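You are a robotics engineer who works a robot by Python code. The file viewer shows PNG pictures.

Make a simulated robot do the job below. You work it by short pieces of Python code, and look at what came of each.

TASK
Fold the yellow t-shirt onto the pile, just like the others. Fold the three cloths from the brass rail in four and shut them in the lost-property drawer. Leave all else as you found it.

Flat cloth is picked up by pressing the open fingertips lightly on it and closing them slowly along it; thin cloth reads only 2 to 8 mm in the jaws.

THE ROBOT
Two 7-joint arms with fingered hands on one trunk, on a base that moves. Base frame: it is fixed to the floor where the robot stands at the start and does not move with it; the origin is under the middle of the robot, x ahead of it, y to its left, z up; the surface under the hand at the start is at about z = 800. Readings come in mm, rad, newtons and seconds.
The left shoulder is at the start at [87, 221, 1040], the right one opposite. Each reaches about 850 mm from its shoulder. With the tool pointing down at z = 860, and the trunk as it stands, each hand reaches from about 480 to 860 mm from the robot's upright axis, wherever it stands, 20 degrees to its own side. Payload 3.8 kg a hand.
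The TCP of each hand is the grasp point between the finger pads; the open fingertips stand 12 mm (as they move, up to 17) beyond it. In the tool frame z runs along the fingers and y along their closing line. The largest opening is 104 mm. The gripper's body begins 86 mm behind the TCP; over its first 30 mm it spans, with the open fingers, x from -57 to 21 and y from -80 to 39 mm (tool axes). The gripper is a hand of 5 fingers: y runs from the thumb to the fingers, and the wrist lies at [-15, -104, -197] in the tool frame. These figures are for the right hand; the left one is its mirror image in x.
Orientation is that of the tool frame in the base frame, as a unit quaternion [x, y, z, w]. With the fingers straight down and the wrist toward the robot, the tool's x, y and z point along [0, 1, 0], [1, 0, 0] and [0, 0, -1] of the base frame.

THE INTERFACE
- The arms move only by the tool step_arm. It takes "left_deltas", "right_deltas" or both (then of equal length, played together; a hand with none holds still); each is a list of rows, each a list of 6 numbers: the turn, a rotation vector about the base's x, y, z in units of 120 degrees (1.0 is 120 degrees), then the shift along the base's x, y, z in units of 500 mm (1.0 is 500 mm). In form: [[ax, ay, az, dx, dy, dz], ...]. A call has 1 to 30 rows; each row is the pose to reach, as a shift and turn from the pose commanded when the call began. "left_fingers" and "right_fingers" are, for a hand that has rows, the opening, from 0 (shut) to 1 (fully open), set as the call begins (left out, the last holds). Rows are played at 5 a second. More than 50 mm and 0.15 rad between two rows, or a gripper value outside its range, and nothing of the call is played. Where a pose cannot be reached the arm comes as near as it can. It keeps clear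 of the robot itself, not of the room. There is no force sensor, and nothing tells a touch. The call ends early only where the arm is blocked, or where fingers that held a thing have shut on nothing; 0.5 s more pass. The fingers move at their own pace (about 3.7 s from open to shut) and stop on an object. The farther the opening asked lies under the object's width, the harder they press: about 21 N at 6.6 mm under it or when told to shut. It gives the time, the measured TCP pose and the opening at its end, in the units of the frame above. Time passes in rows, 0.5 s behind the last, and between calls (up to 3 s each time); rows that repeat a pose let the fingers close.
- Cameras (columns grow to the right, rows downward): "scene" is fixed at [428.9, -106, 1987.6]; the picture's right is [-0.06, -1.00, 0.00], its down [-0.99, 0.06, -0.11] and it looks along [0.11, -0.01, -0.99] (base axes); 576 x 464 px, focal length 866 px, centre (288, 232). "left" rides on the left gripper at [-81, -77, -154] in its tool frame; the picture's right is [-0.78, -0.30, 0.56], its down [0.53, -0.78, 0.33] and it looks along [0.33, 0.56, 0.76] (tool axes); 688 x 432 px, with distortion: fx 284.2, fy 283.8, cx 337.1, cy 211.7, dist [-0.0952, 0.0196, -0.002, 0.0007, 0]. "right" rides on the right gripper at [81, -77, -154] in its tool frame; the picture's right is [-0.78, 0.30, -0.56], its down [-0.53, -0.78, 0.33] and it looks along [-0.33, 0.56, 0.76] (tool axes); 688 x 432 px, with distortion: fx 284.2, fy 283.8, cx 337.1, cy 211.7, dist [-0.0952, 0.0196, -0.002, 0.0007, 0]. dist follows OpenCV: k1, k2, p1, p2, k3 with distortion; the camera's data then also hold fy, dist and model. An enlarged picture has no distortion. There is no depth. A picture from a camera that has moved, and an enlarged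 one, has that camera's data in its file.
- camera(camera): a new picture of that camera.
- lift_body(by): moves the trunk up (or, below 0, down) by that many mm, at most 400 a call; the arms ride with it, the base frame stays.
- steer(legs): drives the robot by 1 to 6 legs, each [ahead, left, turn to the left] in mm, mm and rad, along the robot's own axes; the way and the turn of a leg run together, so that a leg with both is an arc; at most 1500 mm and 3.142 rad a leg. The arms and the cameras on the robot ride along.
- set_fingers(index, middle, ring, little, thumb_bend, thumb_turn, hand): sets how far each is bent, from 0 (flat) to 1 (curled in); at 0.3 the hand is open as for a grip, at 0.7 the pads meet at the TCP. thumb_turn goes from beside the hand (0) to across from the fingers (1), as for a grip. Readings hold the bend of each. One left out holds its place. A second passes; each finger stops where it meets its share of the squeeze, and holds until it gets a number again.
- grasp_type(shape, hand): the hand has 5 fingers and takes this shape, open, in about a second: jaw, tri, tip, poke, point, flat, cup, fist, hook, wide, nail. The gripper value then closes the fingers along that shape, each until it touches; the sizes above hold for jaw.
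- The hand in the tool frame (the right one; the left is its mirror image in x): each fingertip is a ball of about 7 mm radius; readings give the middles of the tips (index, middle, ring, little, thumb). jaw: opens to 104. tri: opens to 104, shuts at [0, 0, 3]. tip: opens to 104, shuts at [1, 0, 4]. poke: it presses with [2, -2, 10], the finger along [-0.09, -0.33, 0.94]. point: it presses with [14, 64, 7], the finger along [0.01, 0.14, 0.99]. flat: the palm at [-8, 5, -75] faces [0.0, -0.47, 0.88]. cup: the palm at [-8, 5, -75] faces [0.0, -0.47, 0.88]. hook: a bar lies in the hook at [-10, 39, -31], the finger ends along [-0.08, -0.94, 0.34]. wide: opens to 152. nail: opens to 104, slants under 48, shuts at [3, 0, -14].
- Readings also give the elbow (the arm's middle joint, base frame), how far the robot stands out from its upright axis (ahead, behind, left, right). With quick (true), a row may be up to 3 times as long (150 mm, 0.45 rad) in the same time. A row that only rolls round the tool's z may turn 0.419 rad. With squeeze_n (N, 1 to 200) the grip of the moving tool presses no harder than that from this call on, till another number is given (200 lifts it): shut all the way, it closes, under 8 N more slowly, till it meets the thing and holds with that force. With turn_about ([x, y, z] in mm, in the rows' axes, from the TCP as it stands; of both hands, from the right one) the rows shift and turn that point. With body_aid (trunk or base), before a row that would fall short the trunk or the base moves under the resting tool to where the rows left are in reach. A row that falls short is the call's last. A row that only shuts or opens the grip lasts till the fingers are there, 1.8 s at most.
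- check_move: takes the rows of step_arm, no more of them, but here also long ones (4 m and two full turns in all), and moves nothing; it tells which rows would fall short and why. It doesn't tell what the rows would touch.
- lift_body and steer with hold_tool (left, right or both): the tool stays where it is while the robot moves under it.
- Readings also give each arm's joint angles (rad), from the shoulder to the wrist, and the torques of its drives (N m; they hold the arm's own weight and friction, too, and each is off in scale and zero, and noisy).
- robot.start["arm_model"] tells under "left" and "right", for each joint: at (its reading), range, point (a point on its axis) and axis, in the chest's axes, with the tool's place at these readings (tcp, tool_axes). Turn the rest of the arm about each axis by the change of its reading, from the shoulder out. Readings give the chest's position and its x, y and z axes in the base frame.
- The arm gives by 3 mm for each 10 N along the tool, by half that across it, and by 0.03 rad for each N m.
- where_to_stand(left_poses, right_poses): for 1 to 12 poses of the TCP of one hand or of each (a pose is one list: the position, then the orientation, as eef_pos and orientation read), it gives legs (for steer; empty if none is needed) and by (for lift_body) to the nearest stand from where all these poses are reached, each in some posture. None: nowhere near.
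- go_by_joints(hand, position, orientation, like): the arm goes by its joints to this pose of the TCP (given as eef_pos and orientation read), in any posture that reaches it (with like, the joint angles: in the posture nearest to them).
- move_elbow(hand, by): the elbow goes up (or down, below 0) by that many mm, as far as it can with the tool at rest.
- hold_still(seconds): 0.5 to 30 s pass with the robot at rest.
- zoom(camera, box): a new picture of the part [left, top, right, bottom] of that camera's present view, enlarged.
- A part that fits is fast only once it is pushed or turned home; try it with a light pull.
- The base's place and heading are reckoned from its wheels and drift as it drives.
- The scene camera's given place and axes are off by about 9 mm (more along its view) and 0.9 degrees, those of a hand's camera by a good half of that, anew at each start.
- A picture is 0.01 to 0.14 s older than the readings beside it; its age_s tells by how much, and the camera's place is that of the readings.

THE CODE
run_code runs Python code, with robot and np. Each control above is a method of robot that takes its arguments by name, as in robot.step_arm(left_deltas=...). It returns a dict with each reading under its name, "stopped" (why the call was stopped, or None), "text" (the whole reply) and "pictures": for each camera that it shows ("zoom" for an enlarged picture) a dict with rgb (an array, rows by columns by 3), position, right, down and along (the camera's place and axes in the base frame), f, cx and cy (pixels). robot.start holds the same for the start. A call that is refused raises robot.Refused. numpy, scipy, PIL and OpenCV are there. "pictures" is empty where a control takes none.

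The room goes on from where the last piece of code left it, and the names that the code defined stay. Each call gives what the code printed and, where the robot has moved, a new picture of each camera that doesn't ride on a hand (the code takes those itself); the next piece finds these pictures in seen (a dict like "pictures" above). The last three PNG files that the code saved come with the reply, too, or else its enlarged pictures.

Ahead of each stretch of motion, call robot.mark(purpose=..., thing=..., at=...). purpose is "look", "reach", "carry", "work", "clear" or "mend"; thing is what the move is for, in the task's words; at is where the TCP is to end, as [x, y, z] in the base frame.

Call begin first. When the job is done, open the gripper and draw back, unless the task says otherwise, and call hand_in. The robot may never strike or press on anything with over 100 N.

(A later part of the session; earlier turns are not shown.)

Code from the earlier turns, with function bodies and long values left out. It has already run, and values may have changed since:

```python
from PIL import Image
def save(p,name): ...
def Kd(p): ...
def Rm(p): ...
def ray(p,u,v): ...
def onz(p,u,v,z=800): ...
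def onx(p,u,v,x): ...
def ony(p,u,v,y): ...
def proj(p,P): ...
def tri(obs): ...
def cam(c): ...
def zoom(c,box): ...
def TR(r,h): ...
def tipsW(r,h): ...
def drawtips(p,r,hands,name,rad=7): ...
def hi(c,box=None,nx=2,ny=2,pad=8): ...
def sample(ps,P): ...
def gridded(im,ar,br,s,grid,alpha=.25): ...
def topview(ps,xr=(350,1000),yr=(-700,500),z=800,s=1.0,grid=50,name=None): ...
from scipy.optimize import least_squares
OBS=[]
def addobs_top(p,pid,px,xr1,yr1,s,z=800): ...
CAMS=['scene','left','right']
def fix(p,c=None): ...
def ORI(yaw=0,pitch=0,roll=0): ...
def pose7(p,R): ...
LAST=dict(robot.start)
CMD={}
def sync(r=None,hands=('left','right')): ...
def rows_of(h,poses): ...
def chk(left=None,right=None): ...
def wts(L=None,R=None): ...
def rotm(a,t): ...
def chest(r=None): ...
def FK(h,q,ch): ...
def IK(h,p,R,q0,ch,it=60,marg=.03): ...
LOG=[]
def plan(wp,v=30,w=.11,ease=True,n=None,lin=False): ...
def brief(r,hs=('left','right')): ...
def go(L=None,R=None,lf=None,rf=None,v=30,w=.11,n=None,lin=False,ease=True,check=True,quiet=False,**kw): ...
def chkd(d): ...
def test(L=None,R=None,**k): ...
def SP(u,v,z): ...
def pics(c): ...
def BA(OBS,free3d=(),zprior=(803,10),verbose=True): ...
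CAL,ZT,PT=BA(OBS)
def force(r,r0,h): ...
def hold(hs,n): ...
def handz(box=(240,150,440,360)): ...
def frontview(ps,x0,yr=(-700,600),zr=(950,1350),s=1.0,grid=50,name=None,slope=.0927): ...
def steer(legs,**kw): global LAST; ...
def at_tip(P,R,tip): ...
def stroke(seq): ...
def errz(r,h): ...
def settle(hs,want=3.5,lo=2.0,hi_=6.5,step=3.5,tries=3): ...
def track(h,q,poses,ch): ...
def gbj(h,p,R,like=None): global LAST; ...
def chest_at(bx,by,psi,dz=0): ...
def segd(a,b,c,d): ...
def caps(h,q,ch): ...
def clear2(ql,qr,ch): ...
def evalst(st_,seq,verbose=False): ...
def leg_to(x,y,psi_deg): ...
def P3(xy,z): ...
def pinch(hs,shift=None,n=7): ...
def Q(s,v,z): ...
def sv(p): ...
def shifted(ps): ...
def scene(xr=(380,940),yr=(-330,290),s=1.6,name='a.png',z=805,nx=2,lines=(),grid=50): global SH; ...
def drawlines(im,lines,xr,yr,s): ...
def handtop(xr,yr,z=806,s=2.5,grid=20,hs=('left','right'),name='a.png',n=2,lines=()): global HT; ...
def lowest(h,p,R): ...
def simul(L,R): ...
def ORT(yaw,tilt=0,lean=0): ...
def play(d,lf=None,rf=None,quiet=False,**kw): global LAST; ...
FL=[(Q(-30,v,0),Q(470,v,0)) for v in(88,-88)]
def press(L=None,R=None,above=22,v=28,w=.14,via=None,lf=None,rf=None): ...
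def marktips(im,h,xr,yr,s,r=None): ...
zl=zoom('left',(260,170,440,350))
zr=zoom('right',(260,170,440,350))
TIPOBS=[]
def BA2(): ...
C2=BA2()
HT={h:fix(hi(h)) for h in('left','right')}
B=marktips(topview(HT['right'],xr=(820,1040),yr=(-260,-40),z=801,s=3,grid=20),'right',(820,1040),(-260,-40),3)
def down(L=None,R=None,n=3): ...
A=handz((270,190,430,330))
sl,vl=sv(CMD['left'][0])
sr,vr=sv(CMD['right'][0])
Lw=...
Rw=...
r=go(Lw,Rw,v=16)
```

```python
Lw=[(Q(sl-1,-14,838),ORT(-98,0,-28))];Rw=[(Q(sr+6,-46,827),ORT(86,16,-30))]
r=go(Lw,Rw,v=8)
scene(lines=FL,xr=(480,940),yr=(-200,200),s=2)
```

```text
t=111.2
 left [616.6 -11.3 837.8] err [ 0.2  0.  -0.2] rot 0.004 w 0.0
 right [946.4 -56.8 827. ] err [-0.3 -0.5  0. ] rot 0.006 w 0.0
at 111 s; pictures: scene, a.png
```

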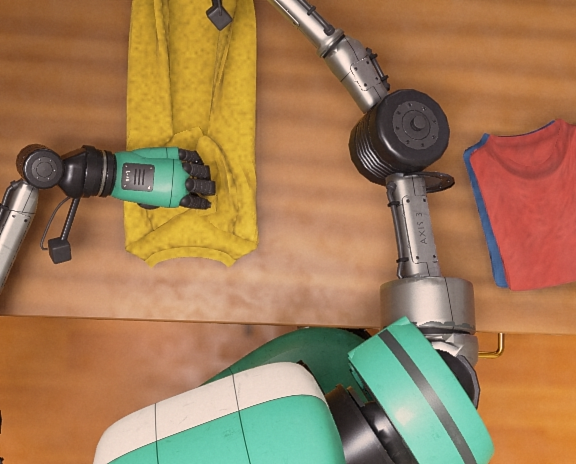

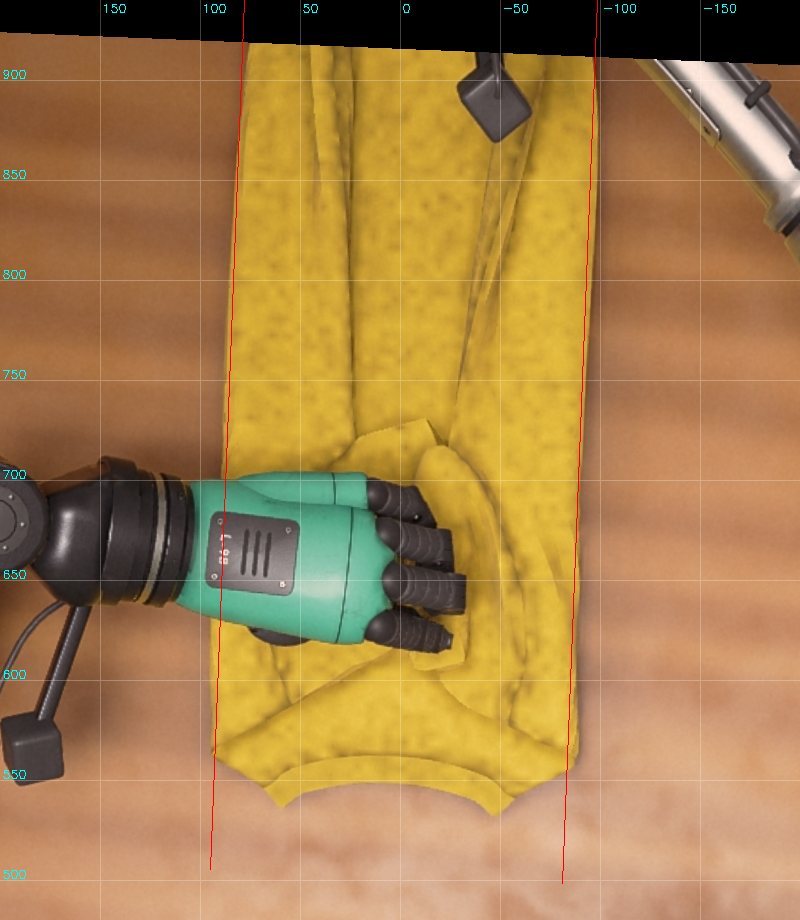

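```python
robot.mark(purpose='clear',thing='yellow t-shirt',at=[float(v) for v in Q(400,0,880)])
r=go([(Q(sl-1,-8,840),ORT(-98,0,-28))],[(Q(sr+5,-42,829),ORT(86,16,-30))],lf=.26,rf=.26,n=6)
Lw=[(Q(sl,5,872),ORT(-92,0,-22)),((690,230,890),ORT(-20,0,0))]
Rw=[(Q(sr+2,-32,862),ORT(84,15,-24)),((880,90,885),ORT(58,5,0))]
simul(Lw,Rw);r=go(Lw,Rw,v=35,w=.14)
robot.mark(purpose='reach',thing='yellow t-shirt',at=[945,-75,815])
r=steer([leg_to(172,-8,-2)])
scene(lines=FL);handtop((500,1010),(-200,160),z=808,s=1.8,name='b.png',lines=FL)
```

```text
t=113.3
 left [616.6  -5.9 839.7] err [-0.  -0.6 -0.3] rot 0.004 w 28.6
 right [946.1 -52.5 829.1] err [ 0.3 -0.2  0.1] rot 0.005 w 27.9
ik [0. 0.] clear [112. 195.] [ 1.89  0.62 -1.5   1.49  1.6  -1.03 -0.  ] [ 1.59  0.6  -1.02  1.26  1.12 -1.19  0.04]
t=116.2
 left [690.6 229.7 889.7] err [ 0.6 -0.3 -0.3] rot 0.002 w 28.6
 right [879.7  90.3 884.2] err [-0.3  0.3 -0.8] rot 0.004 w 27.9
steer None [170.6, -10.3, -0.02] [800.4, 20.7, 890.1] [889.1, -197.6, 885.0] [790.0, 320.0, 440.0, 440.0]
at 118 s; pictures: scene, a.png, b.png
```

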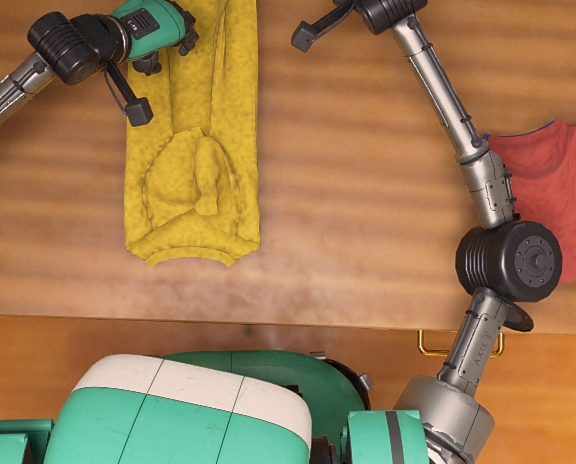

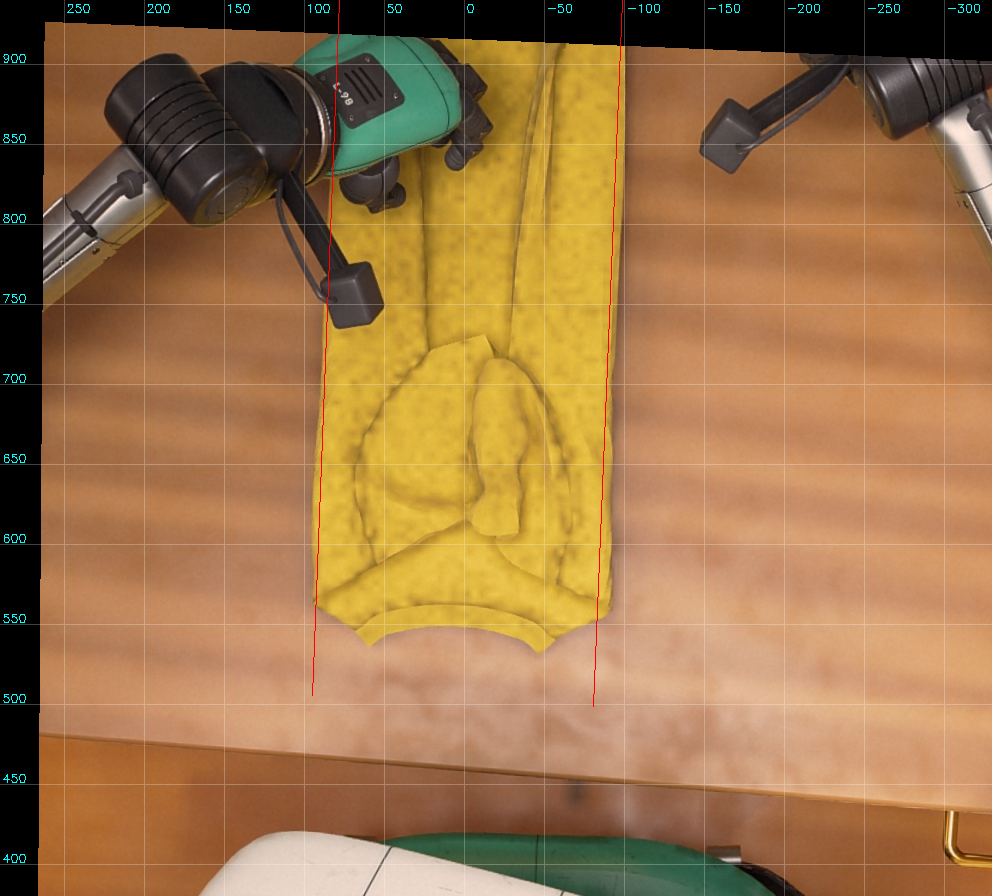

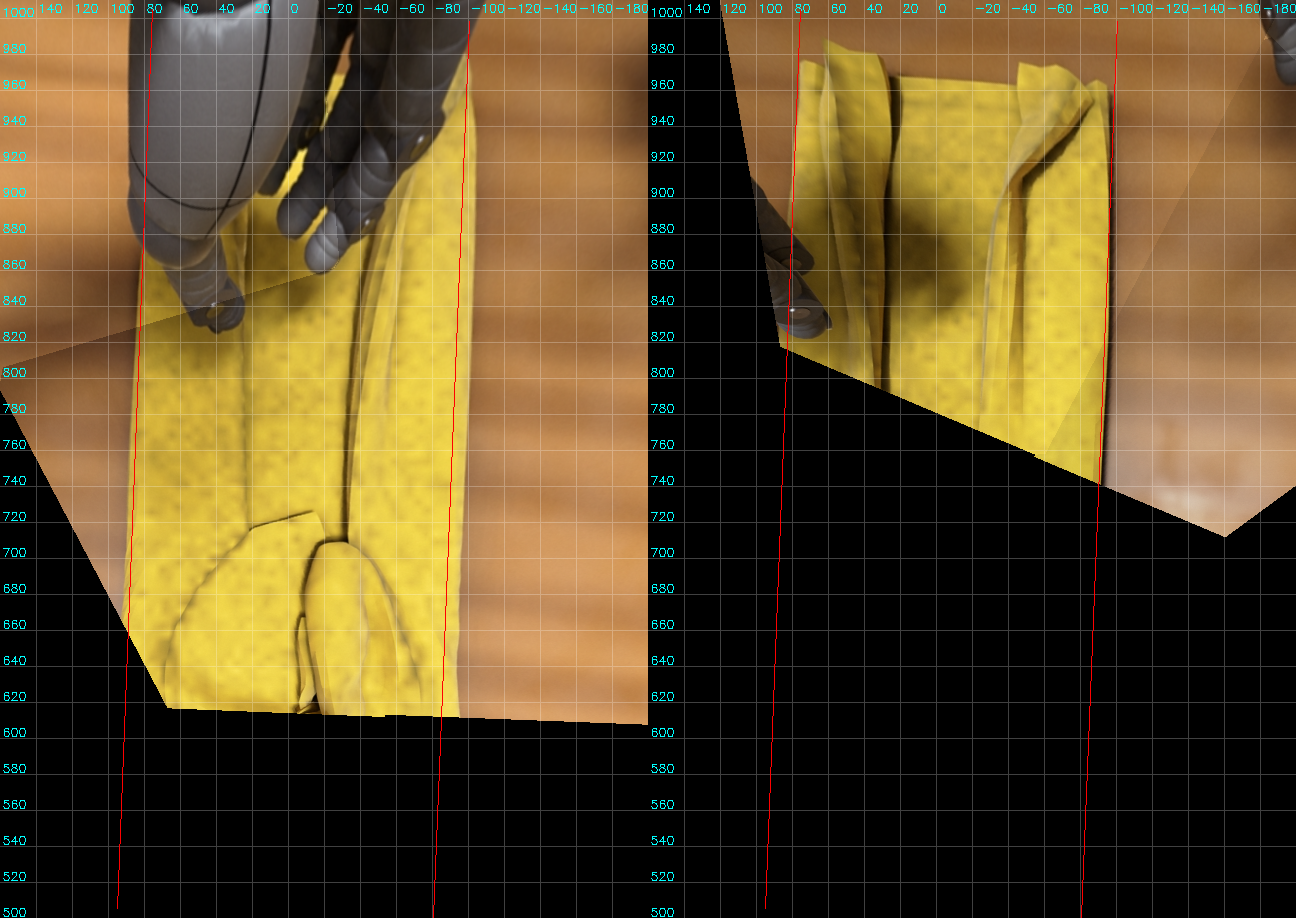

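```python
RL=ORT(-22,0,-9);RR=ORT(18,0,9)
Lw=[((900,50,880),ORT(-35,0,-5)),((944,56,845),RL)];Rw=[((925,-130,872),ORT(22,2,4)),((937,-78,840),RR)]
simul(Lw,Rw);r=go(Lw,Rw,lf=.3,rf=.3,v=25)
def tiptop(xr,yrs,zs=(810,804),s=3,name='b.png',hs=('left','right')):
    global HT
    HT={h:fix(hi(h)) for h in hs};ims=[]
    for i,h in enumerate(hs):
        x=xr[i] if isinstance(xr[0],(tuple,list)) else xr
        ims.append(marktips(topview(HT[h],xr=x,yr=yrs[i],z=zs[i],s=s,grid=20),h,x,yrs[i],s))
    Image.fromarray(np.hstack(ims)).save(name)
tiptop((820,1040),[(-90,130),(-150,70)])
```

```text
ik [0. 0.] clear [ 36. 181.] [ 1.81  0.33 -1.53  0.8   1.59 -0.86  0.13] [ 1.61  0.2  -1.04  0.79  1.09 -1.03  0.19]
t=120.6
 left [943.5  56.2 845.2] err [-0.5  0.2  0.2] rot 0.004 w 32.0
 right [937.  -77.9 839.7] err [ 0.   0.1 -0.3] rot 0.004 w 31.1
at 121 s; pictures: scene, b.png
```

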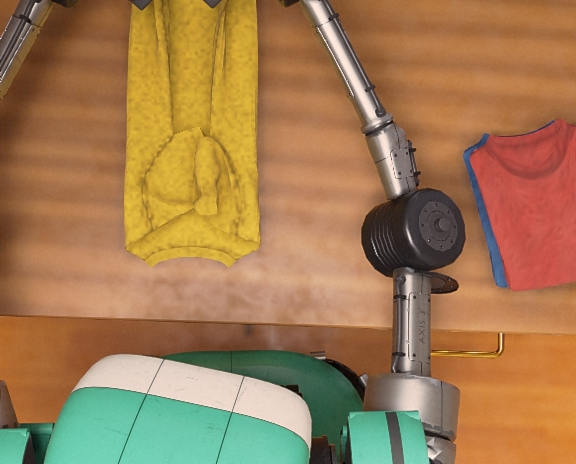

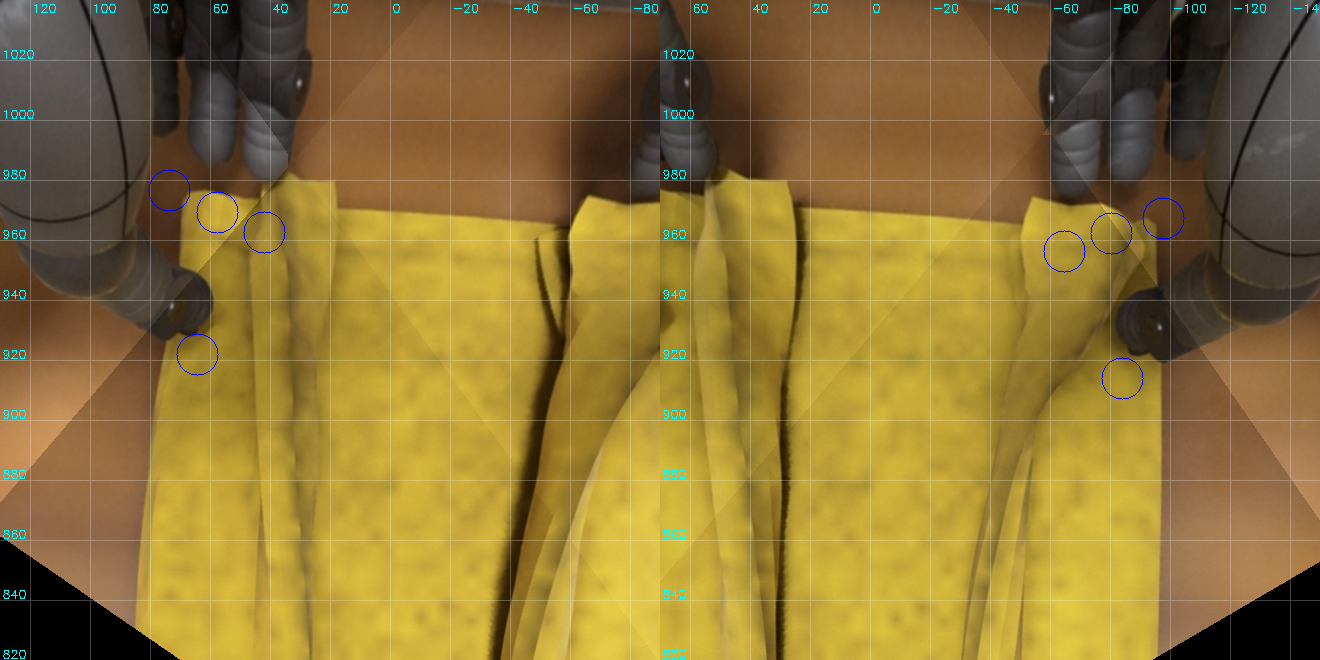

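```python
r=down(L=((945,54),816,RL),R=((937,-77),809,RR))
A=handz((270,190,430,330))
r=pinch(['left','right'],{'left':-11,'right':-11},n=6)
Image.fromarray(np.vstack([A,handz((270,190,430,330))])).save('a.png')
print(r['left_fingertips'],r['right_fingertips'],sv(CMD['left'][0]),sv(CMD['right'][0]))
```

```text
t=121.9
 left [944.5  54.3 821. ] err [-0.5  0.3  5. ] rot 0.003 w 32.4
 right [936.4 -76.7 812.4] err [-0.6  0.3  3.4] rot 0.003 w 31.5
t=123.6
 left [934.5  57.6 821.6] err [-0.3 -0.5  5.6] rot 0.006 w 0.0
 right [926.6 -80.1 813. ] err [0.1 0.3 4. ] rot 0.006 w 0.0
[[-6.2, 5.5, 6.0], [11.3, 4.5, 4.6], [27.1, 0.1, 1.0], [43.0, 2.4, -11.9], [0.6, -9.6, 4.6]] [[6.0, 8.5, 5.3], [-11.0, 3.7, 4.9], [-28.1, 0.4, -0.4], [-42.6, 2.1, -11.8], [0.0, -7.6, 4.0]] [400.4  67.8] [397.6 -70.8]
at 124 s; pictures: scene, a.png
```

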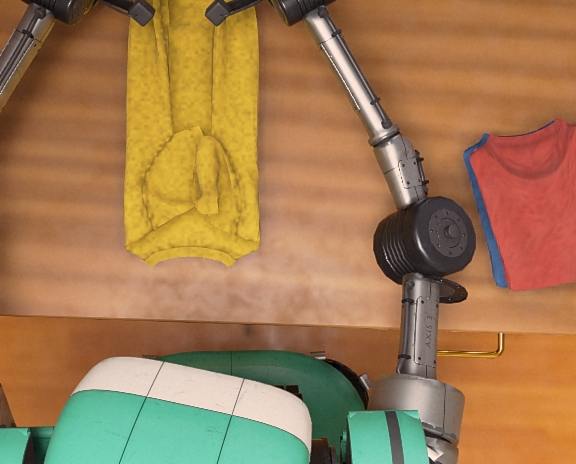

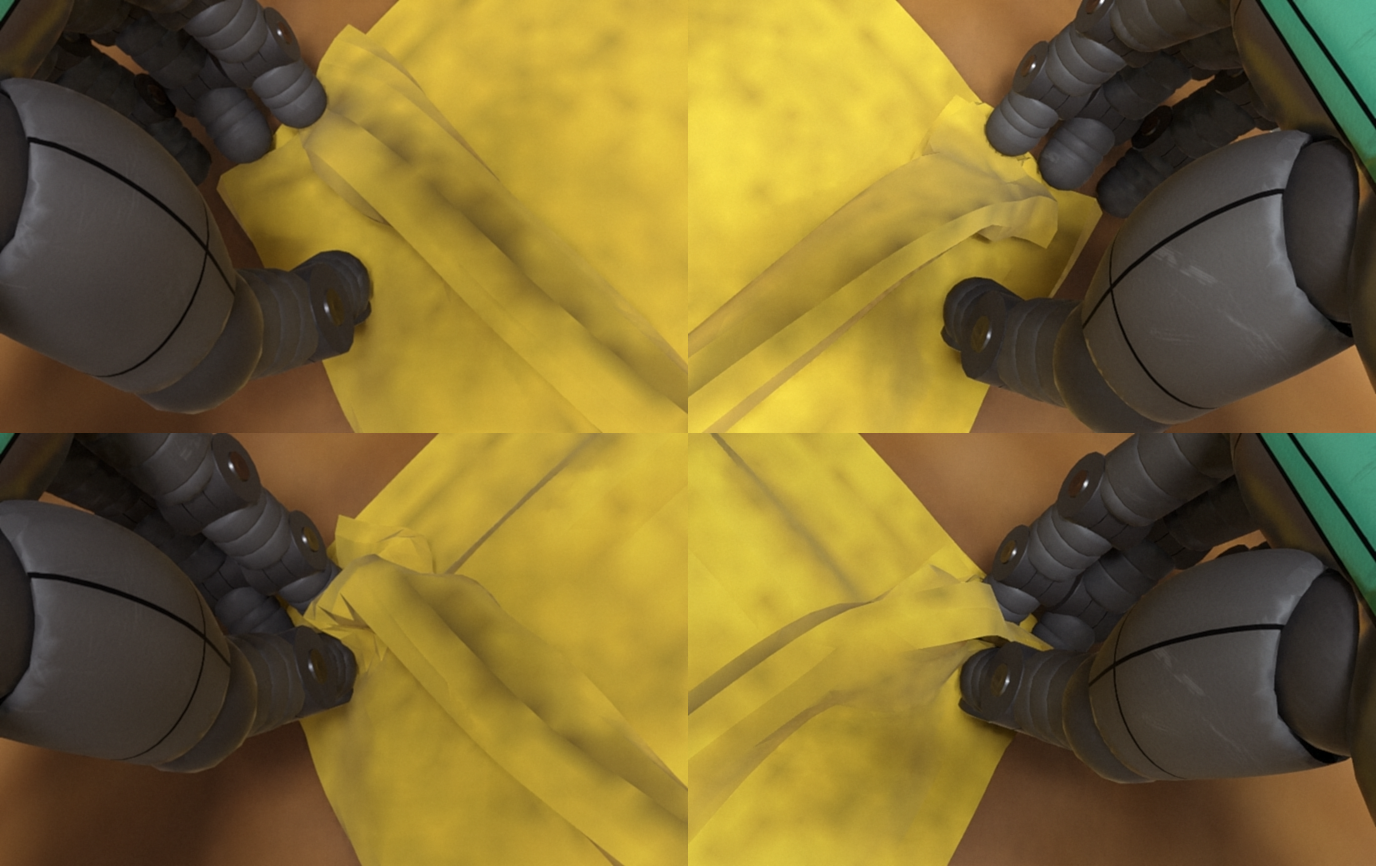

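```python
def both(seq,vl,vr,dzl=6,yl=-22,yr=18,ln=9):
    return [(Q(s,vl,z+dzl),ORT(yl,p,-ln)) for s,z,p in seq],[(Q(s-2,vr,z),ORT(yr,p,ln)) for s,z,p in seq]
for pe in (25,15,5):
    seq=[(396,830,0),(330,895,pe*.2),(225,938,pe*.5),(130,900,pe*.8),(72,852,pe)]
    Lw,Rw=both(seq,69,-72);simul(Lw,Rw);d=plan({'left':Lw,'right':Rw},v=25);t=chkd(d);print(pe,t)
    if 'every row' in t: break
else: raise RuntimeError
robot.mark(purpose='work',thing='yellow t-shirt',at=[float(v) for v in Rw[-1][0]])
r=play(d)
FL2=FL+[(Q(s,-110,0),Q(s,110,0)) for s in (3,222)]
scene(lines=FL2,xr=(480,940),yr=(-200,200),s=2,z=812)
Image.fromarray(np.hstack([cam('left')['rgb'],cam('right')['rgb']])).save('b.png')
```

```text
ik [116.  85.] clear [30. 72.] [ 0.53  0.91 -0.58  2.48  0.21 -1.26  0.84] [ 1.38  0.95 -1.44  2.48  0.16 -1.38  1.38]
25 left hand would fall short: row 15, 16, 17, 18 (row 15: joint 4 at its end (1 is at the shoulder); short by 13.0 mm and 0.017 rad; the last pose is in reach with the trunk moved by 100.0 mm; with body_aid the robot looks for a place from which the rows are in reach)
right hand would fall short: row 15, 16, 17, 18 (row 15: joint 4 at its end (1 is at the shoulder); short by 3.0 mm and 0.0 rad; the last pose is in reach with the trunk moved by 50.0 mm; with body_aid the robot looks for a place from which the rows are in reach)
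ik [74. 51.] clear [35. 73.] [ 1.17  1.15 -1.01  2.48  0.6  -1.21  1.09] [ 1.33  0.94 -1.24  2.48  0.48 -1.37  1.25]
15 left hand would fall short: row 16, 17, 18 (row 16: joint 4 at its end (1 is at the shoulder); short by 13.0 mm and 0.017 rad; the last pose is in reach with the trunk moved by 100.0 mm; with body_aid the robot looks for a place from which the rows are in reach)
right hand would fall short: row 17, 18 (row 17: joint 4 at its end (1 is at the shoulder); short by 22.0 mm and 0.017 rad; the last pose is in reach with the trunk moved by 50.0 mm; with body_aid the robot looks for a place from which the rows are in reach)
ik [24.  8.] clear [40. 75.] [ 1.77  1.2  -1.51  2.48  0.92 -1.09  1.15] [ 1.28  0.92 -1.08  2.48  0.74 -1.4   1.14]
5 left hand would fall short: row 18 (row 18: joint 4 at its end (1 is at the shoulder); short by 11.0 mm and 0.0 rad; the last pose is in reach with the trunk moved by 50.0 mm; with body_aid the robot looks for a place from which the rows are in reach)
Traceback (most recent call last):
  File "code66", line 8, in <module>
    else: raise RuntimeError
          ^^^^^^^^^^^^^^^^^^
RuntimeError
at 125 s; pictures: scene
```

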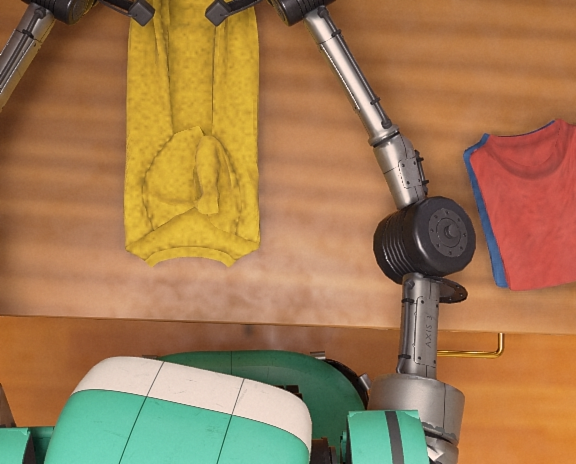

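```python
robot.mark(purpose='work',thing='yellow t-shirt',at=[float(v) for v in Q(70,-72,852)])
Lw,Rw=both([(396,830,0),(350,882,5),(292,922,12)],69,-72)
r=go(Lw,Rw,v=25)
r=steer([[-125,2.5,0]])
print(sv(CMD['left'][0]),sv(CMD['right'][0]))
Lw,Rw=both([(118,892,20),(72,852,25)],69,-72);simul(Lw,Rw)
r=go(Lw,Rw,v=22)
FL2=FL+[(Q(s,-110,0),Q(s,110,0)) for s in (3,222)]
scene(lines=FL2,xr=(480,940),yr=(-200,200),s=2,z=812)
Image.fromarray(np.hstack([cam('left')['rgb'],cam('right')['rgb']])).save('b.png')
```

```text
t=127.6
 left [826.5  63.3 928.2] err [ 0.  -0.2  0.2] rot 0.002 w 0.0
 right [818.1 -77.2 922.2] err [-0.8  0.1  0.2] rot 0.002 w 0.0
steer None [42.2, -10.5, -0.022] [701.9, 67.8, 927.3] [694.0, -72.7, 921.2] [690.0, 350.0, 480.0, 450.0]
[167.3  68.4] [165.  -72.3]
ik [0. 0.] clear [ 25. 144.] [ 1.78  1.05 -1.68  2.28  0.37 -0.94  1.34] [ 1.21  0.84 -1.12  2.25  0.28 -1.15  1.09]
t=131.3
 left [606.1  72.  858.2] err [-0.6 -0.1  0.2] rot 0.003 w 0.0
 right [598.1 -68.8 852.9] err [-1.  -0.1  0.9] rot 0.003 w 0.0
at 132 s; pictures: scene, a.png, b.png
```

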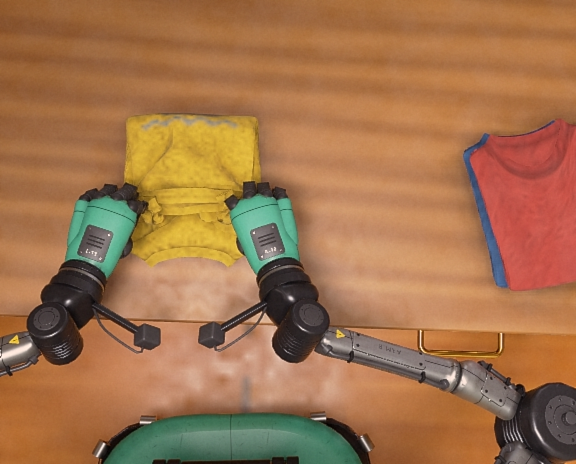

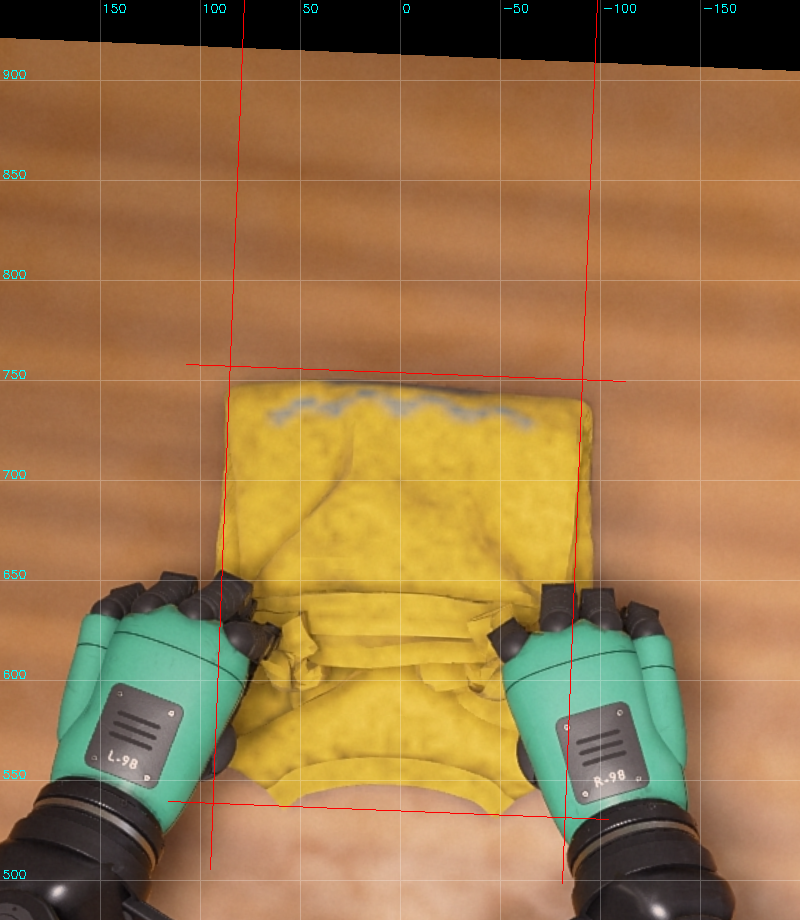

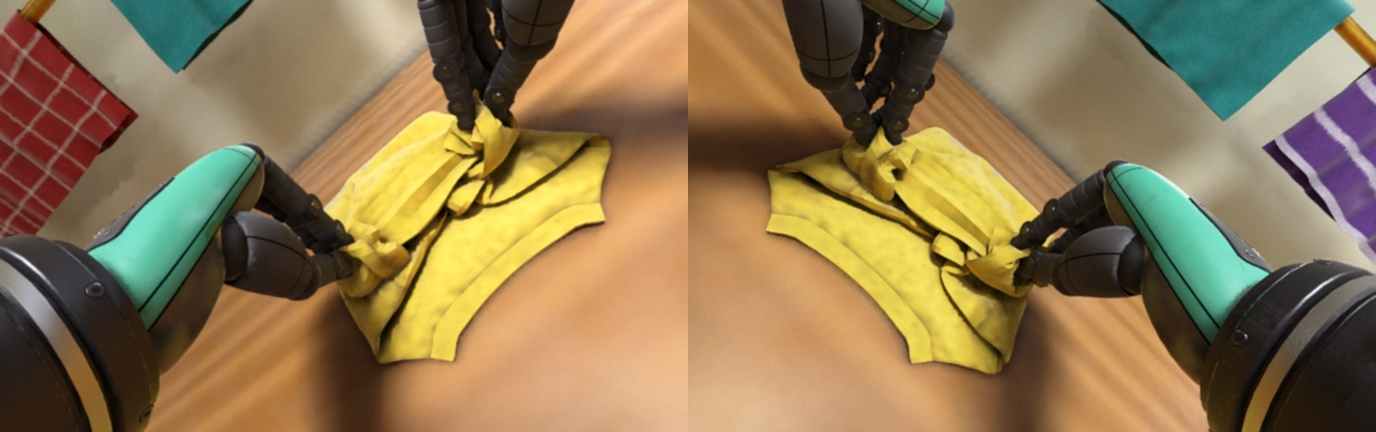

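```python
for pe in (42,36,30):
    Lw,Rw=both([(74,846,pe)],69,-72);d=plan({'left':Lw,'right':Rw},v=25);t=chkd(d)
    if 'every row' in t: break
print(pe);r=play(d)
robot.mark(purpose='clear',thing='yellow t-shirt',at=[float(v) for v in Q(200,-72,865)])
Lw,Rw=both([(64,843,pe-3)],69,-72);r=go(Lw,Rw,lf=.36,rf=.36,n=7)
Image.fromarray(np.hstack([cam('left')['rgb'],cam('right')['rgb']])).save('c.png')
Lw,Rw=both([(70,888,pe-10),(150,895,8),(203,868,0)],66,-68);r=go(Lw,Rw,v=28)
scene(lines=FL2,xr=(480,940),yr=(-200,200),s=2,z=812)
Image.fromarray(np.hstack([cam('left')['rgb'],cam('right')['rgb']])).save('b.png')
```

```text
42
t=136.7
 left [607.8  72.3 852.4] err [-0.9  0.3  0.4] rot 0.004 w 0.0
 right [599.9 -68.3 846.7] err [-1.2  0.5  0.7] rot 0.005 w 0.0
t=138.4
 left [597.8  72.3 849.6] err [-0.9 -0.1  0.6] rot 0.007 w 37.8
 right [590.3 -68.1 844. ] err [-0.8  0.3  1. ] rot 0.003 w 36.8
t=141.0
 left [736.7  63.9 874.9] err [-0.7 -0.1  0.9] rot 0.004 w 37.8
 right [729.3 -70.  868.6] err [-0.9 -0.2  0.6] rot 0.008 w 36.8
at 142 s; pictures: scene, c.png, a.png, b.png
```

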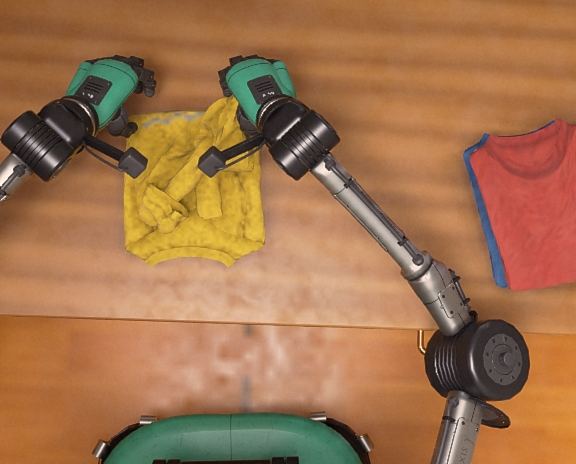

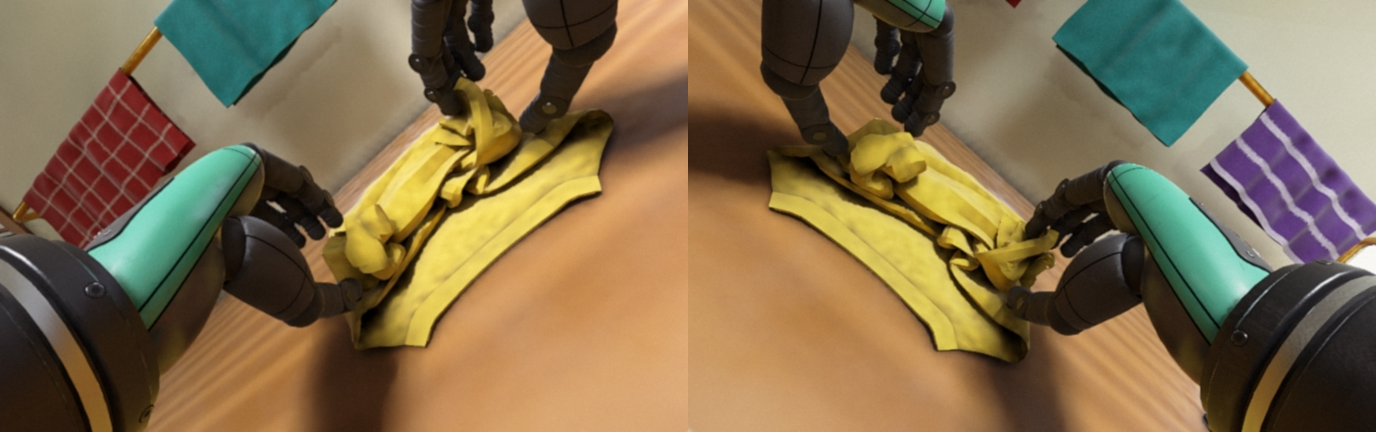

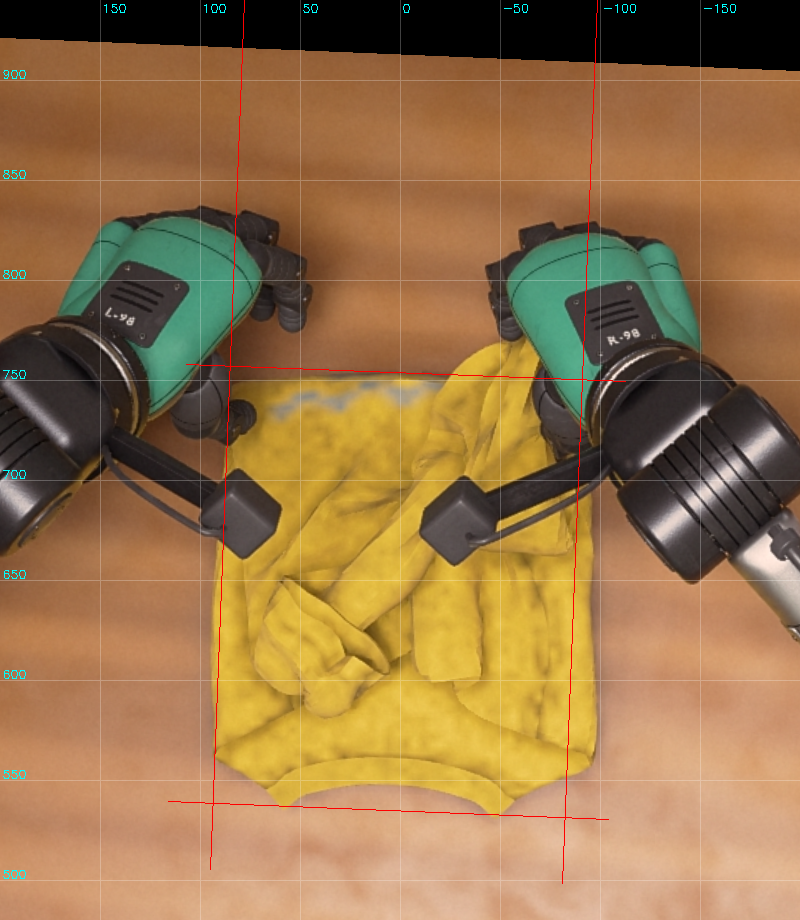

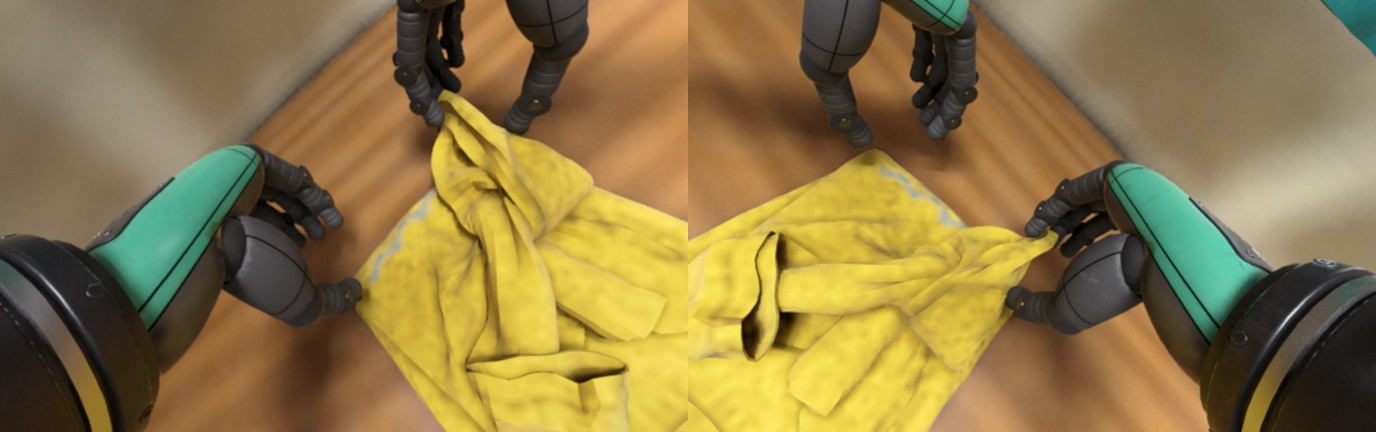

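```python
save(zoom('right',(290,180,420,300)),'a.png');save(zoom('left',(400,70,688,432)),'b.png');save(zoom('right',(0,180,380,432)),'c.png')
print(LAST['right_fingertips'],LAST['right_bend'])
```

```text
[[6.1, 25.9, 4.1], [-11.3, 25.6, 3.4], [-27.2, 26.1, 0.8], [-41.9, 27.8, -12.6], [-0.2, -26.3, 3.0]] [0.55, 0.56, 0.56, 0.56, 0.55, 1.0]
at 145 s; pictures: a.png, b.png, c.png
```

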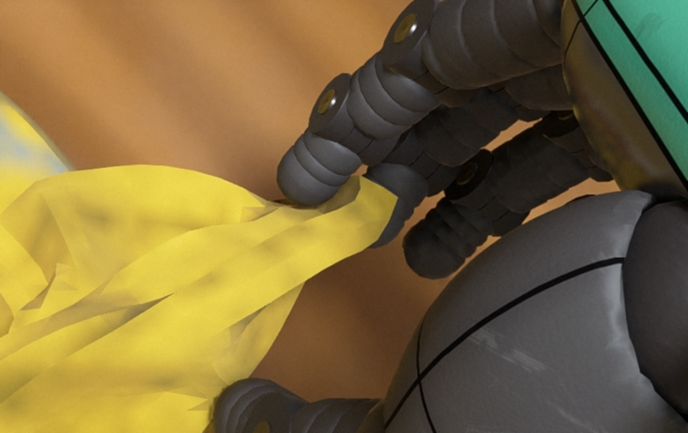

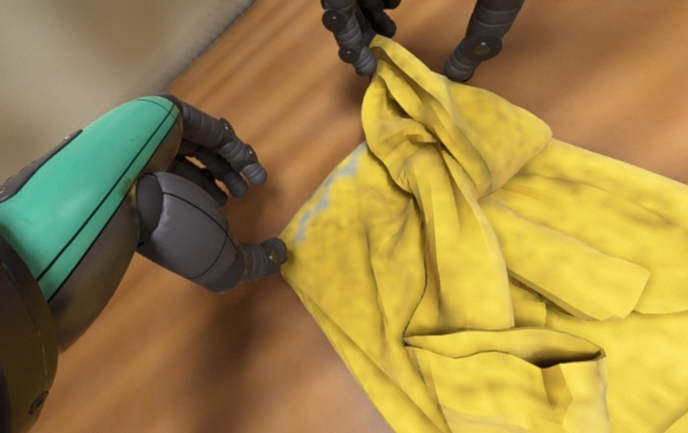

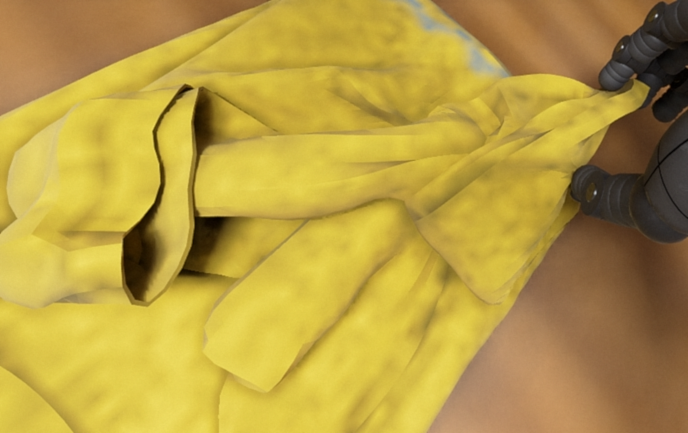

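```python
robot.mark(purpose='mend',thing='yellow t-shirt',at=[float(v) for v in Q(30,-72,850)])
Rw=[(Q(150,-70,900),ORT(18,5,9)),(Q(80,-72,885),ORT(18,12,9)),(Q(34,-74,848),ORT(18,12,9))]
Lw=[(CMD['left'][0]+np.array([0,5,3]),CMD['left'][1]),(CMD['left'][0]+np.array([0,10,6]),CMD['left'][1]),(CMD['left'][0]+np.array([0,15,8]),CMD['left'][1])]
r=go(R=Rw,v=22)
scene(lines=FL2,xr=(480,800),yr=(-180,180),s=2.4,z=812)
Image.fromarray(np.hstack([zoom('right',(150,130,450,380))['rgb'],zoom('left',(400,70,688,432))['rgb']])).save('b.png')
```

```text
t=147.7
 right [562.1 -69.1 848.5] err [-1.   0.2  0.5] rot 0.003 w 36.8
at 148 s; pictures: scene, a.png, b.png
```

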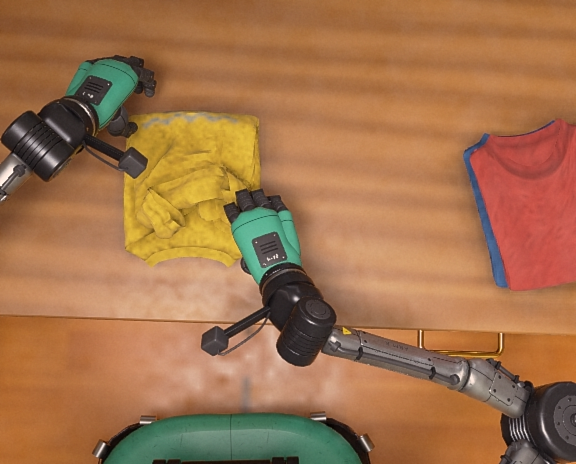

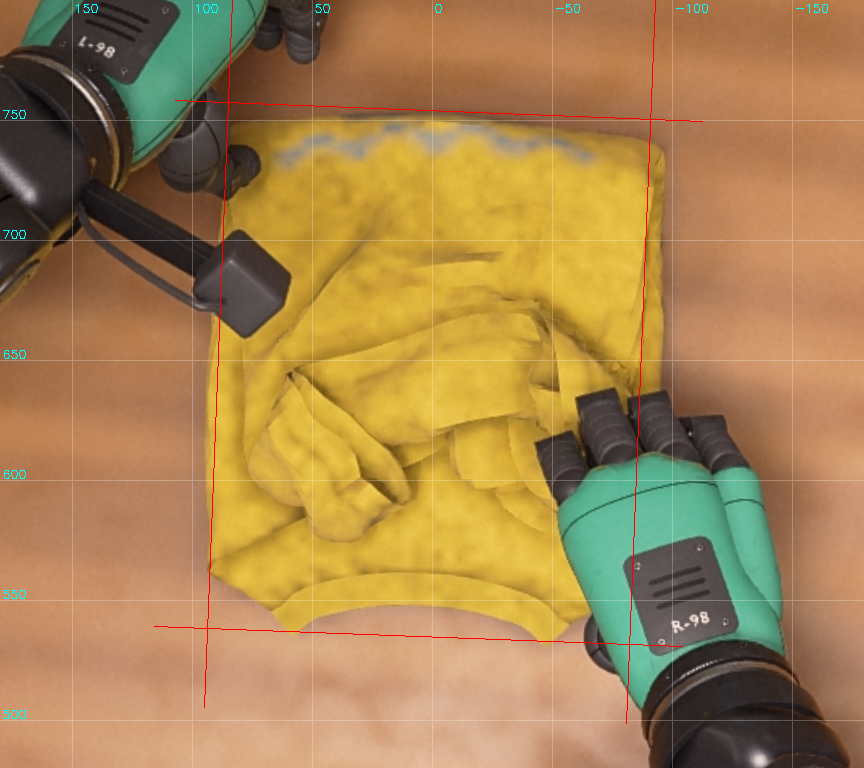

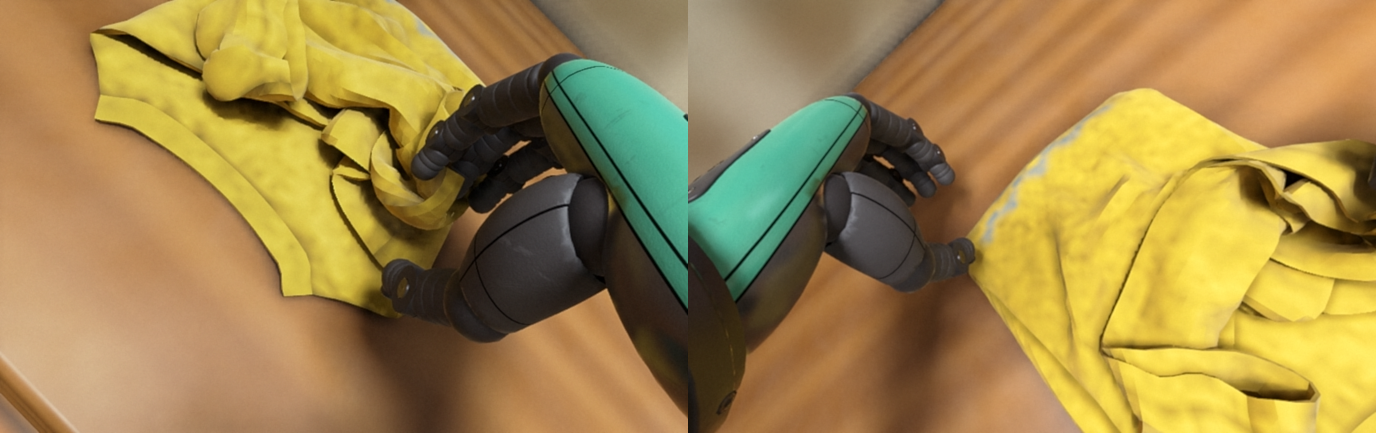

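```python
def setf(h,**k):
    global LAST
    r=robot.set_fingers(hand=h,**k);LAST=r;LOG.append(r['text']);print(r[h+'_bend'],r[h+'_fingertips'],r['stopped']);return r
r=setf('right',index=.33,ring=.4)
A=zoom('right',(220,130,450,330))['rgb']
r=go(R=[(Q(36,-74,880),ORT(18,10,9))],v=15)
Image.fromarray(np.hstack([A,zoom('right',(220,130,450,330))['rgb']])).save('b.png')
```

```text
[0.39, 0.56, 0.4, 0.56, 0.54, 1.0] [[5.9, 45.8, 5.5], [-11.3, 25.6, 3.4], [-26.7, 47.8, 0.8], [-41.9, 27.8, -12.6], [-0.2, -26.3, 3.0]] None
t=152.9
 right [564.5 -69.  881. ] err [-0.6  0.4  1. ] rot 0.006 w 67.1
at 153 s; pictures: scene, b.png
```

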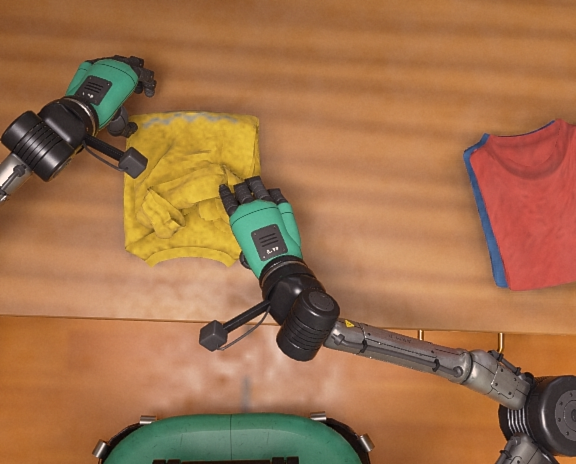

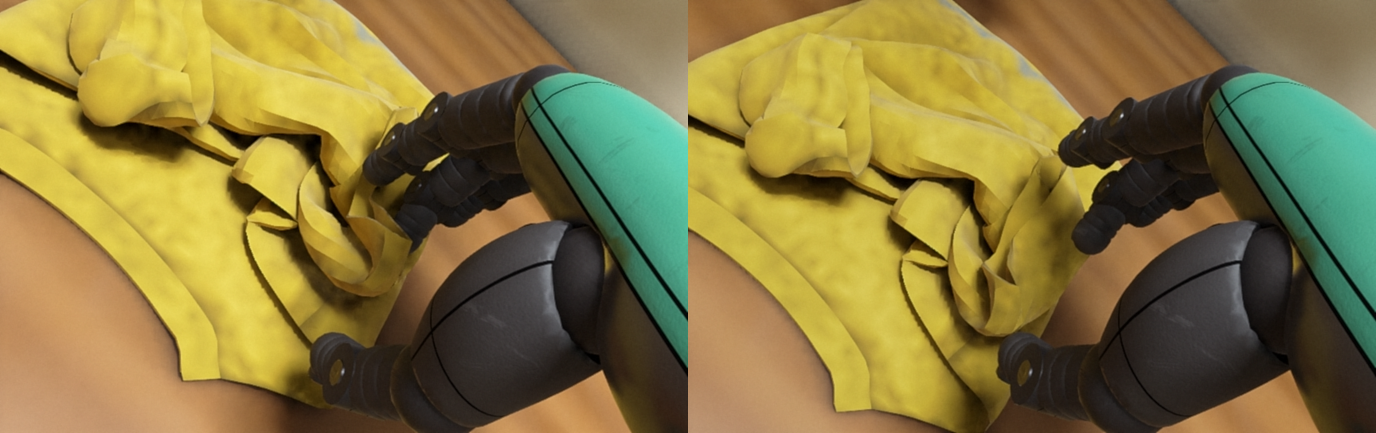

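```python
robot.mark(purpose='reach',thing='yellow t-shirt',at=[726,-72,817])
RL=ORT(-18,-3,-9);RR=ORT(14,-3,9)
Lw=[((736,62,866),RL),((735,60,856),RL)];Rw=[((670,-72,895),ORT(16,3,9)),((727,-72,851),RR)]
simul(Lw,Rw);r=go(Lw,Rw,lf=.34,rf=.34,v=25)
tiptop((600,820),[(-90,130),(-150,70)],zs=(818,812))
scene(lines=FL2,xr=(480,800),yr=(-180,180),s=2.4,z=812);print(r['right_fingertips'])
```

```text
ik [0. 0.] clear [ 22. 150.] [ 1.87  0.6  -1.6   1.36  1.41 -0.93  0.58] [ 1.5   0.45 -1.04  1.36  1.   -1.23  0.56]
t=155.2
 left [735.1  60.  856.7] err [0.1 0.  0.7] rot 0.005 w 36.1
 right [726.3 -72.4 850.8] err [-0.7 -0.4 -0.2] rot 0.005 w 34.9
[[6.5, 24.8, 4.4], [-11.3, 24.7, 3.4], [-27.1, 25.2, 0.6], [-42.1, 26.8, -12.1], [-1.0, -26.0, 2.8]]
at 155 s; pictures: scene, b.png, a.png
```

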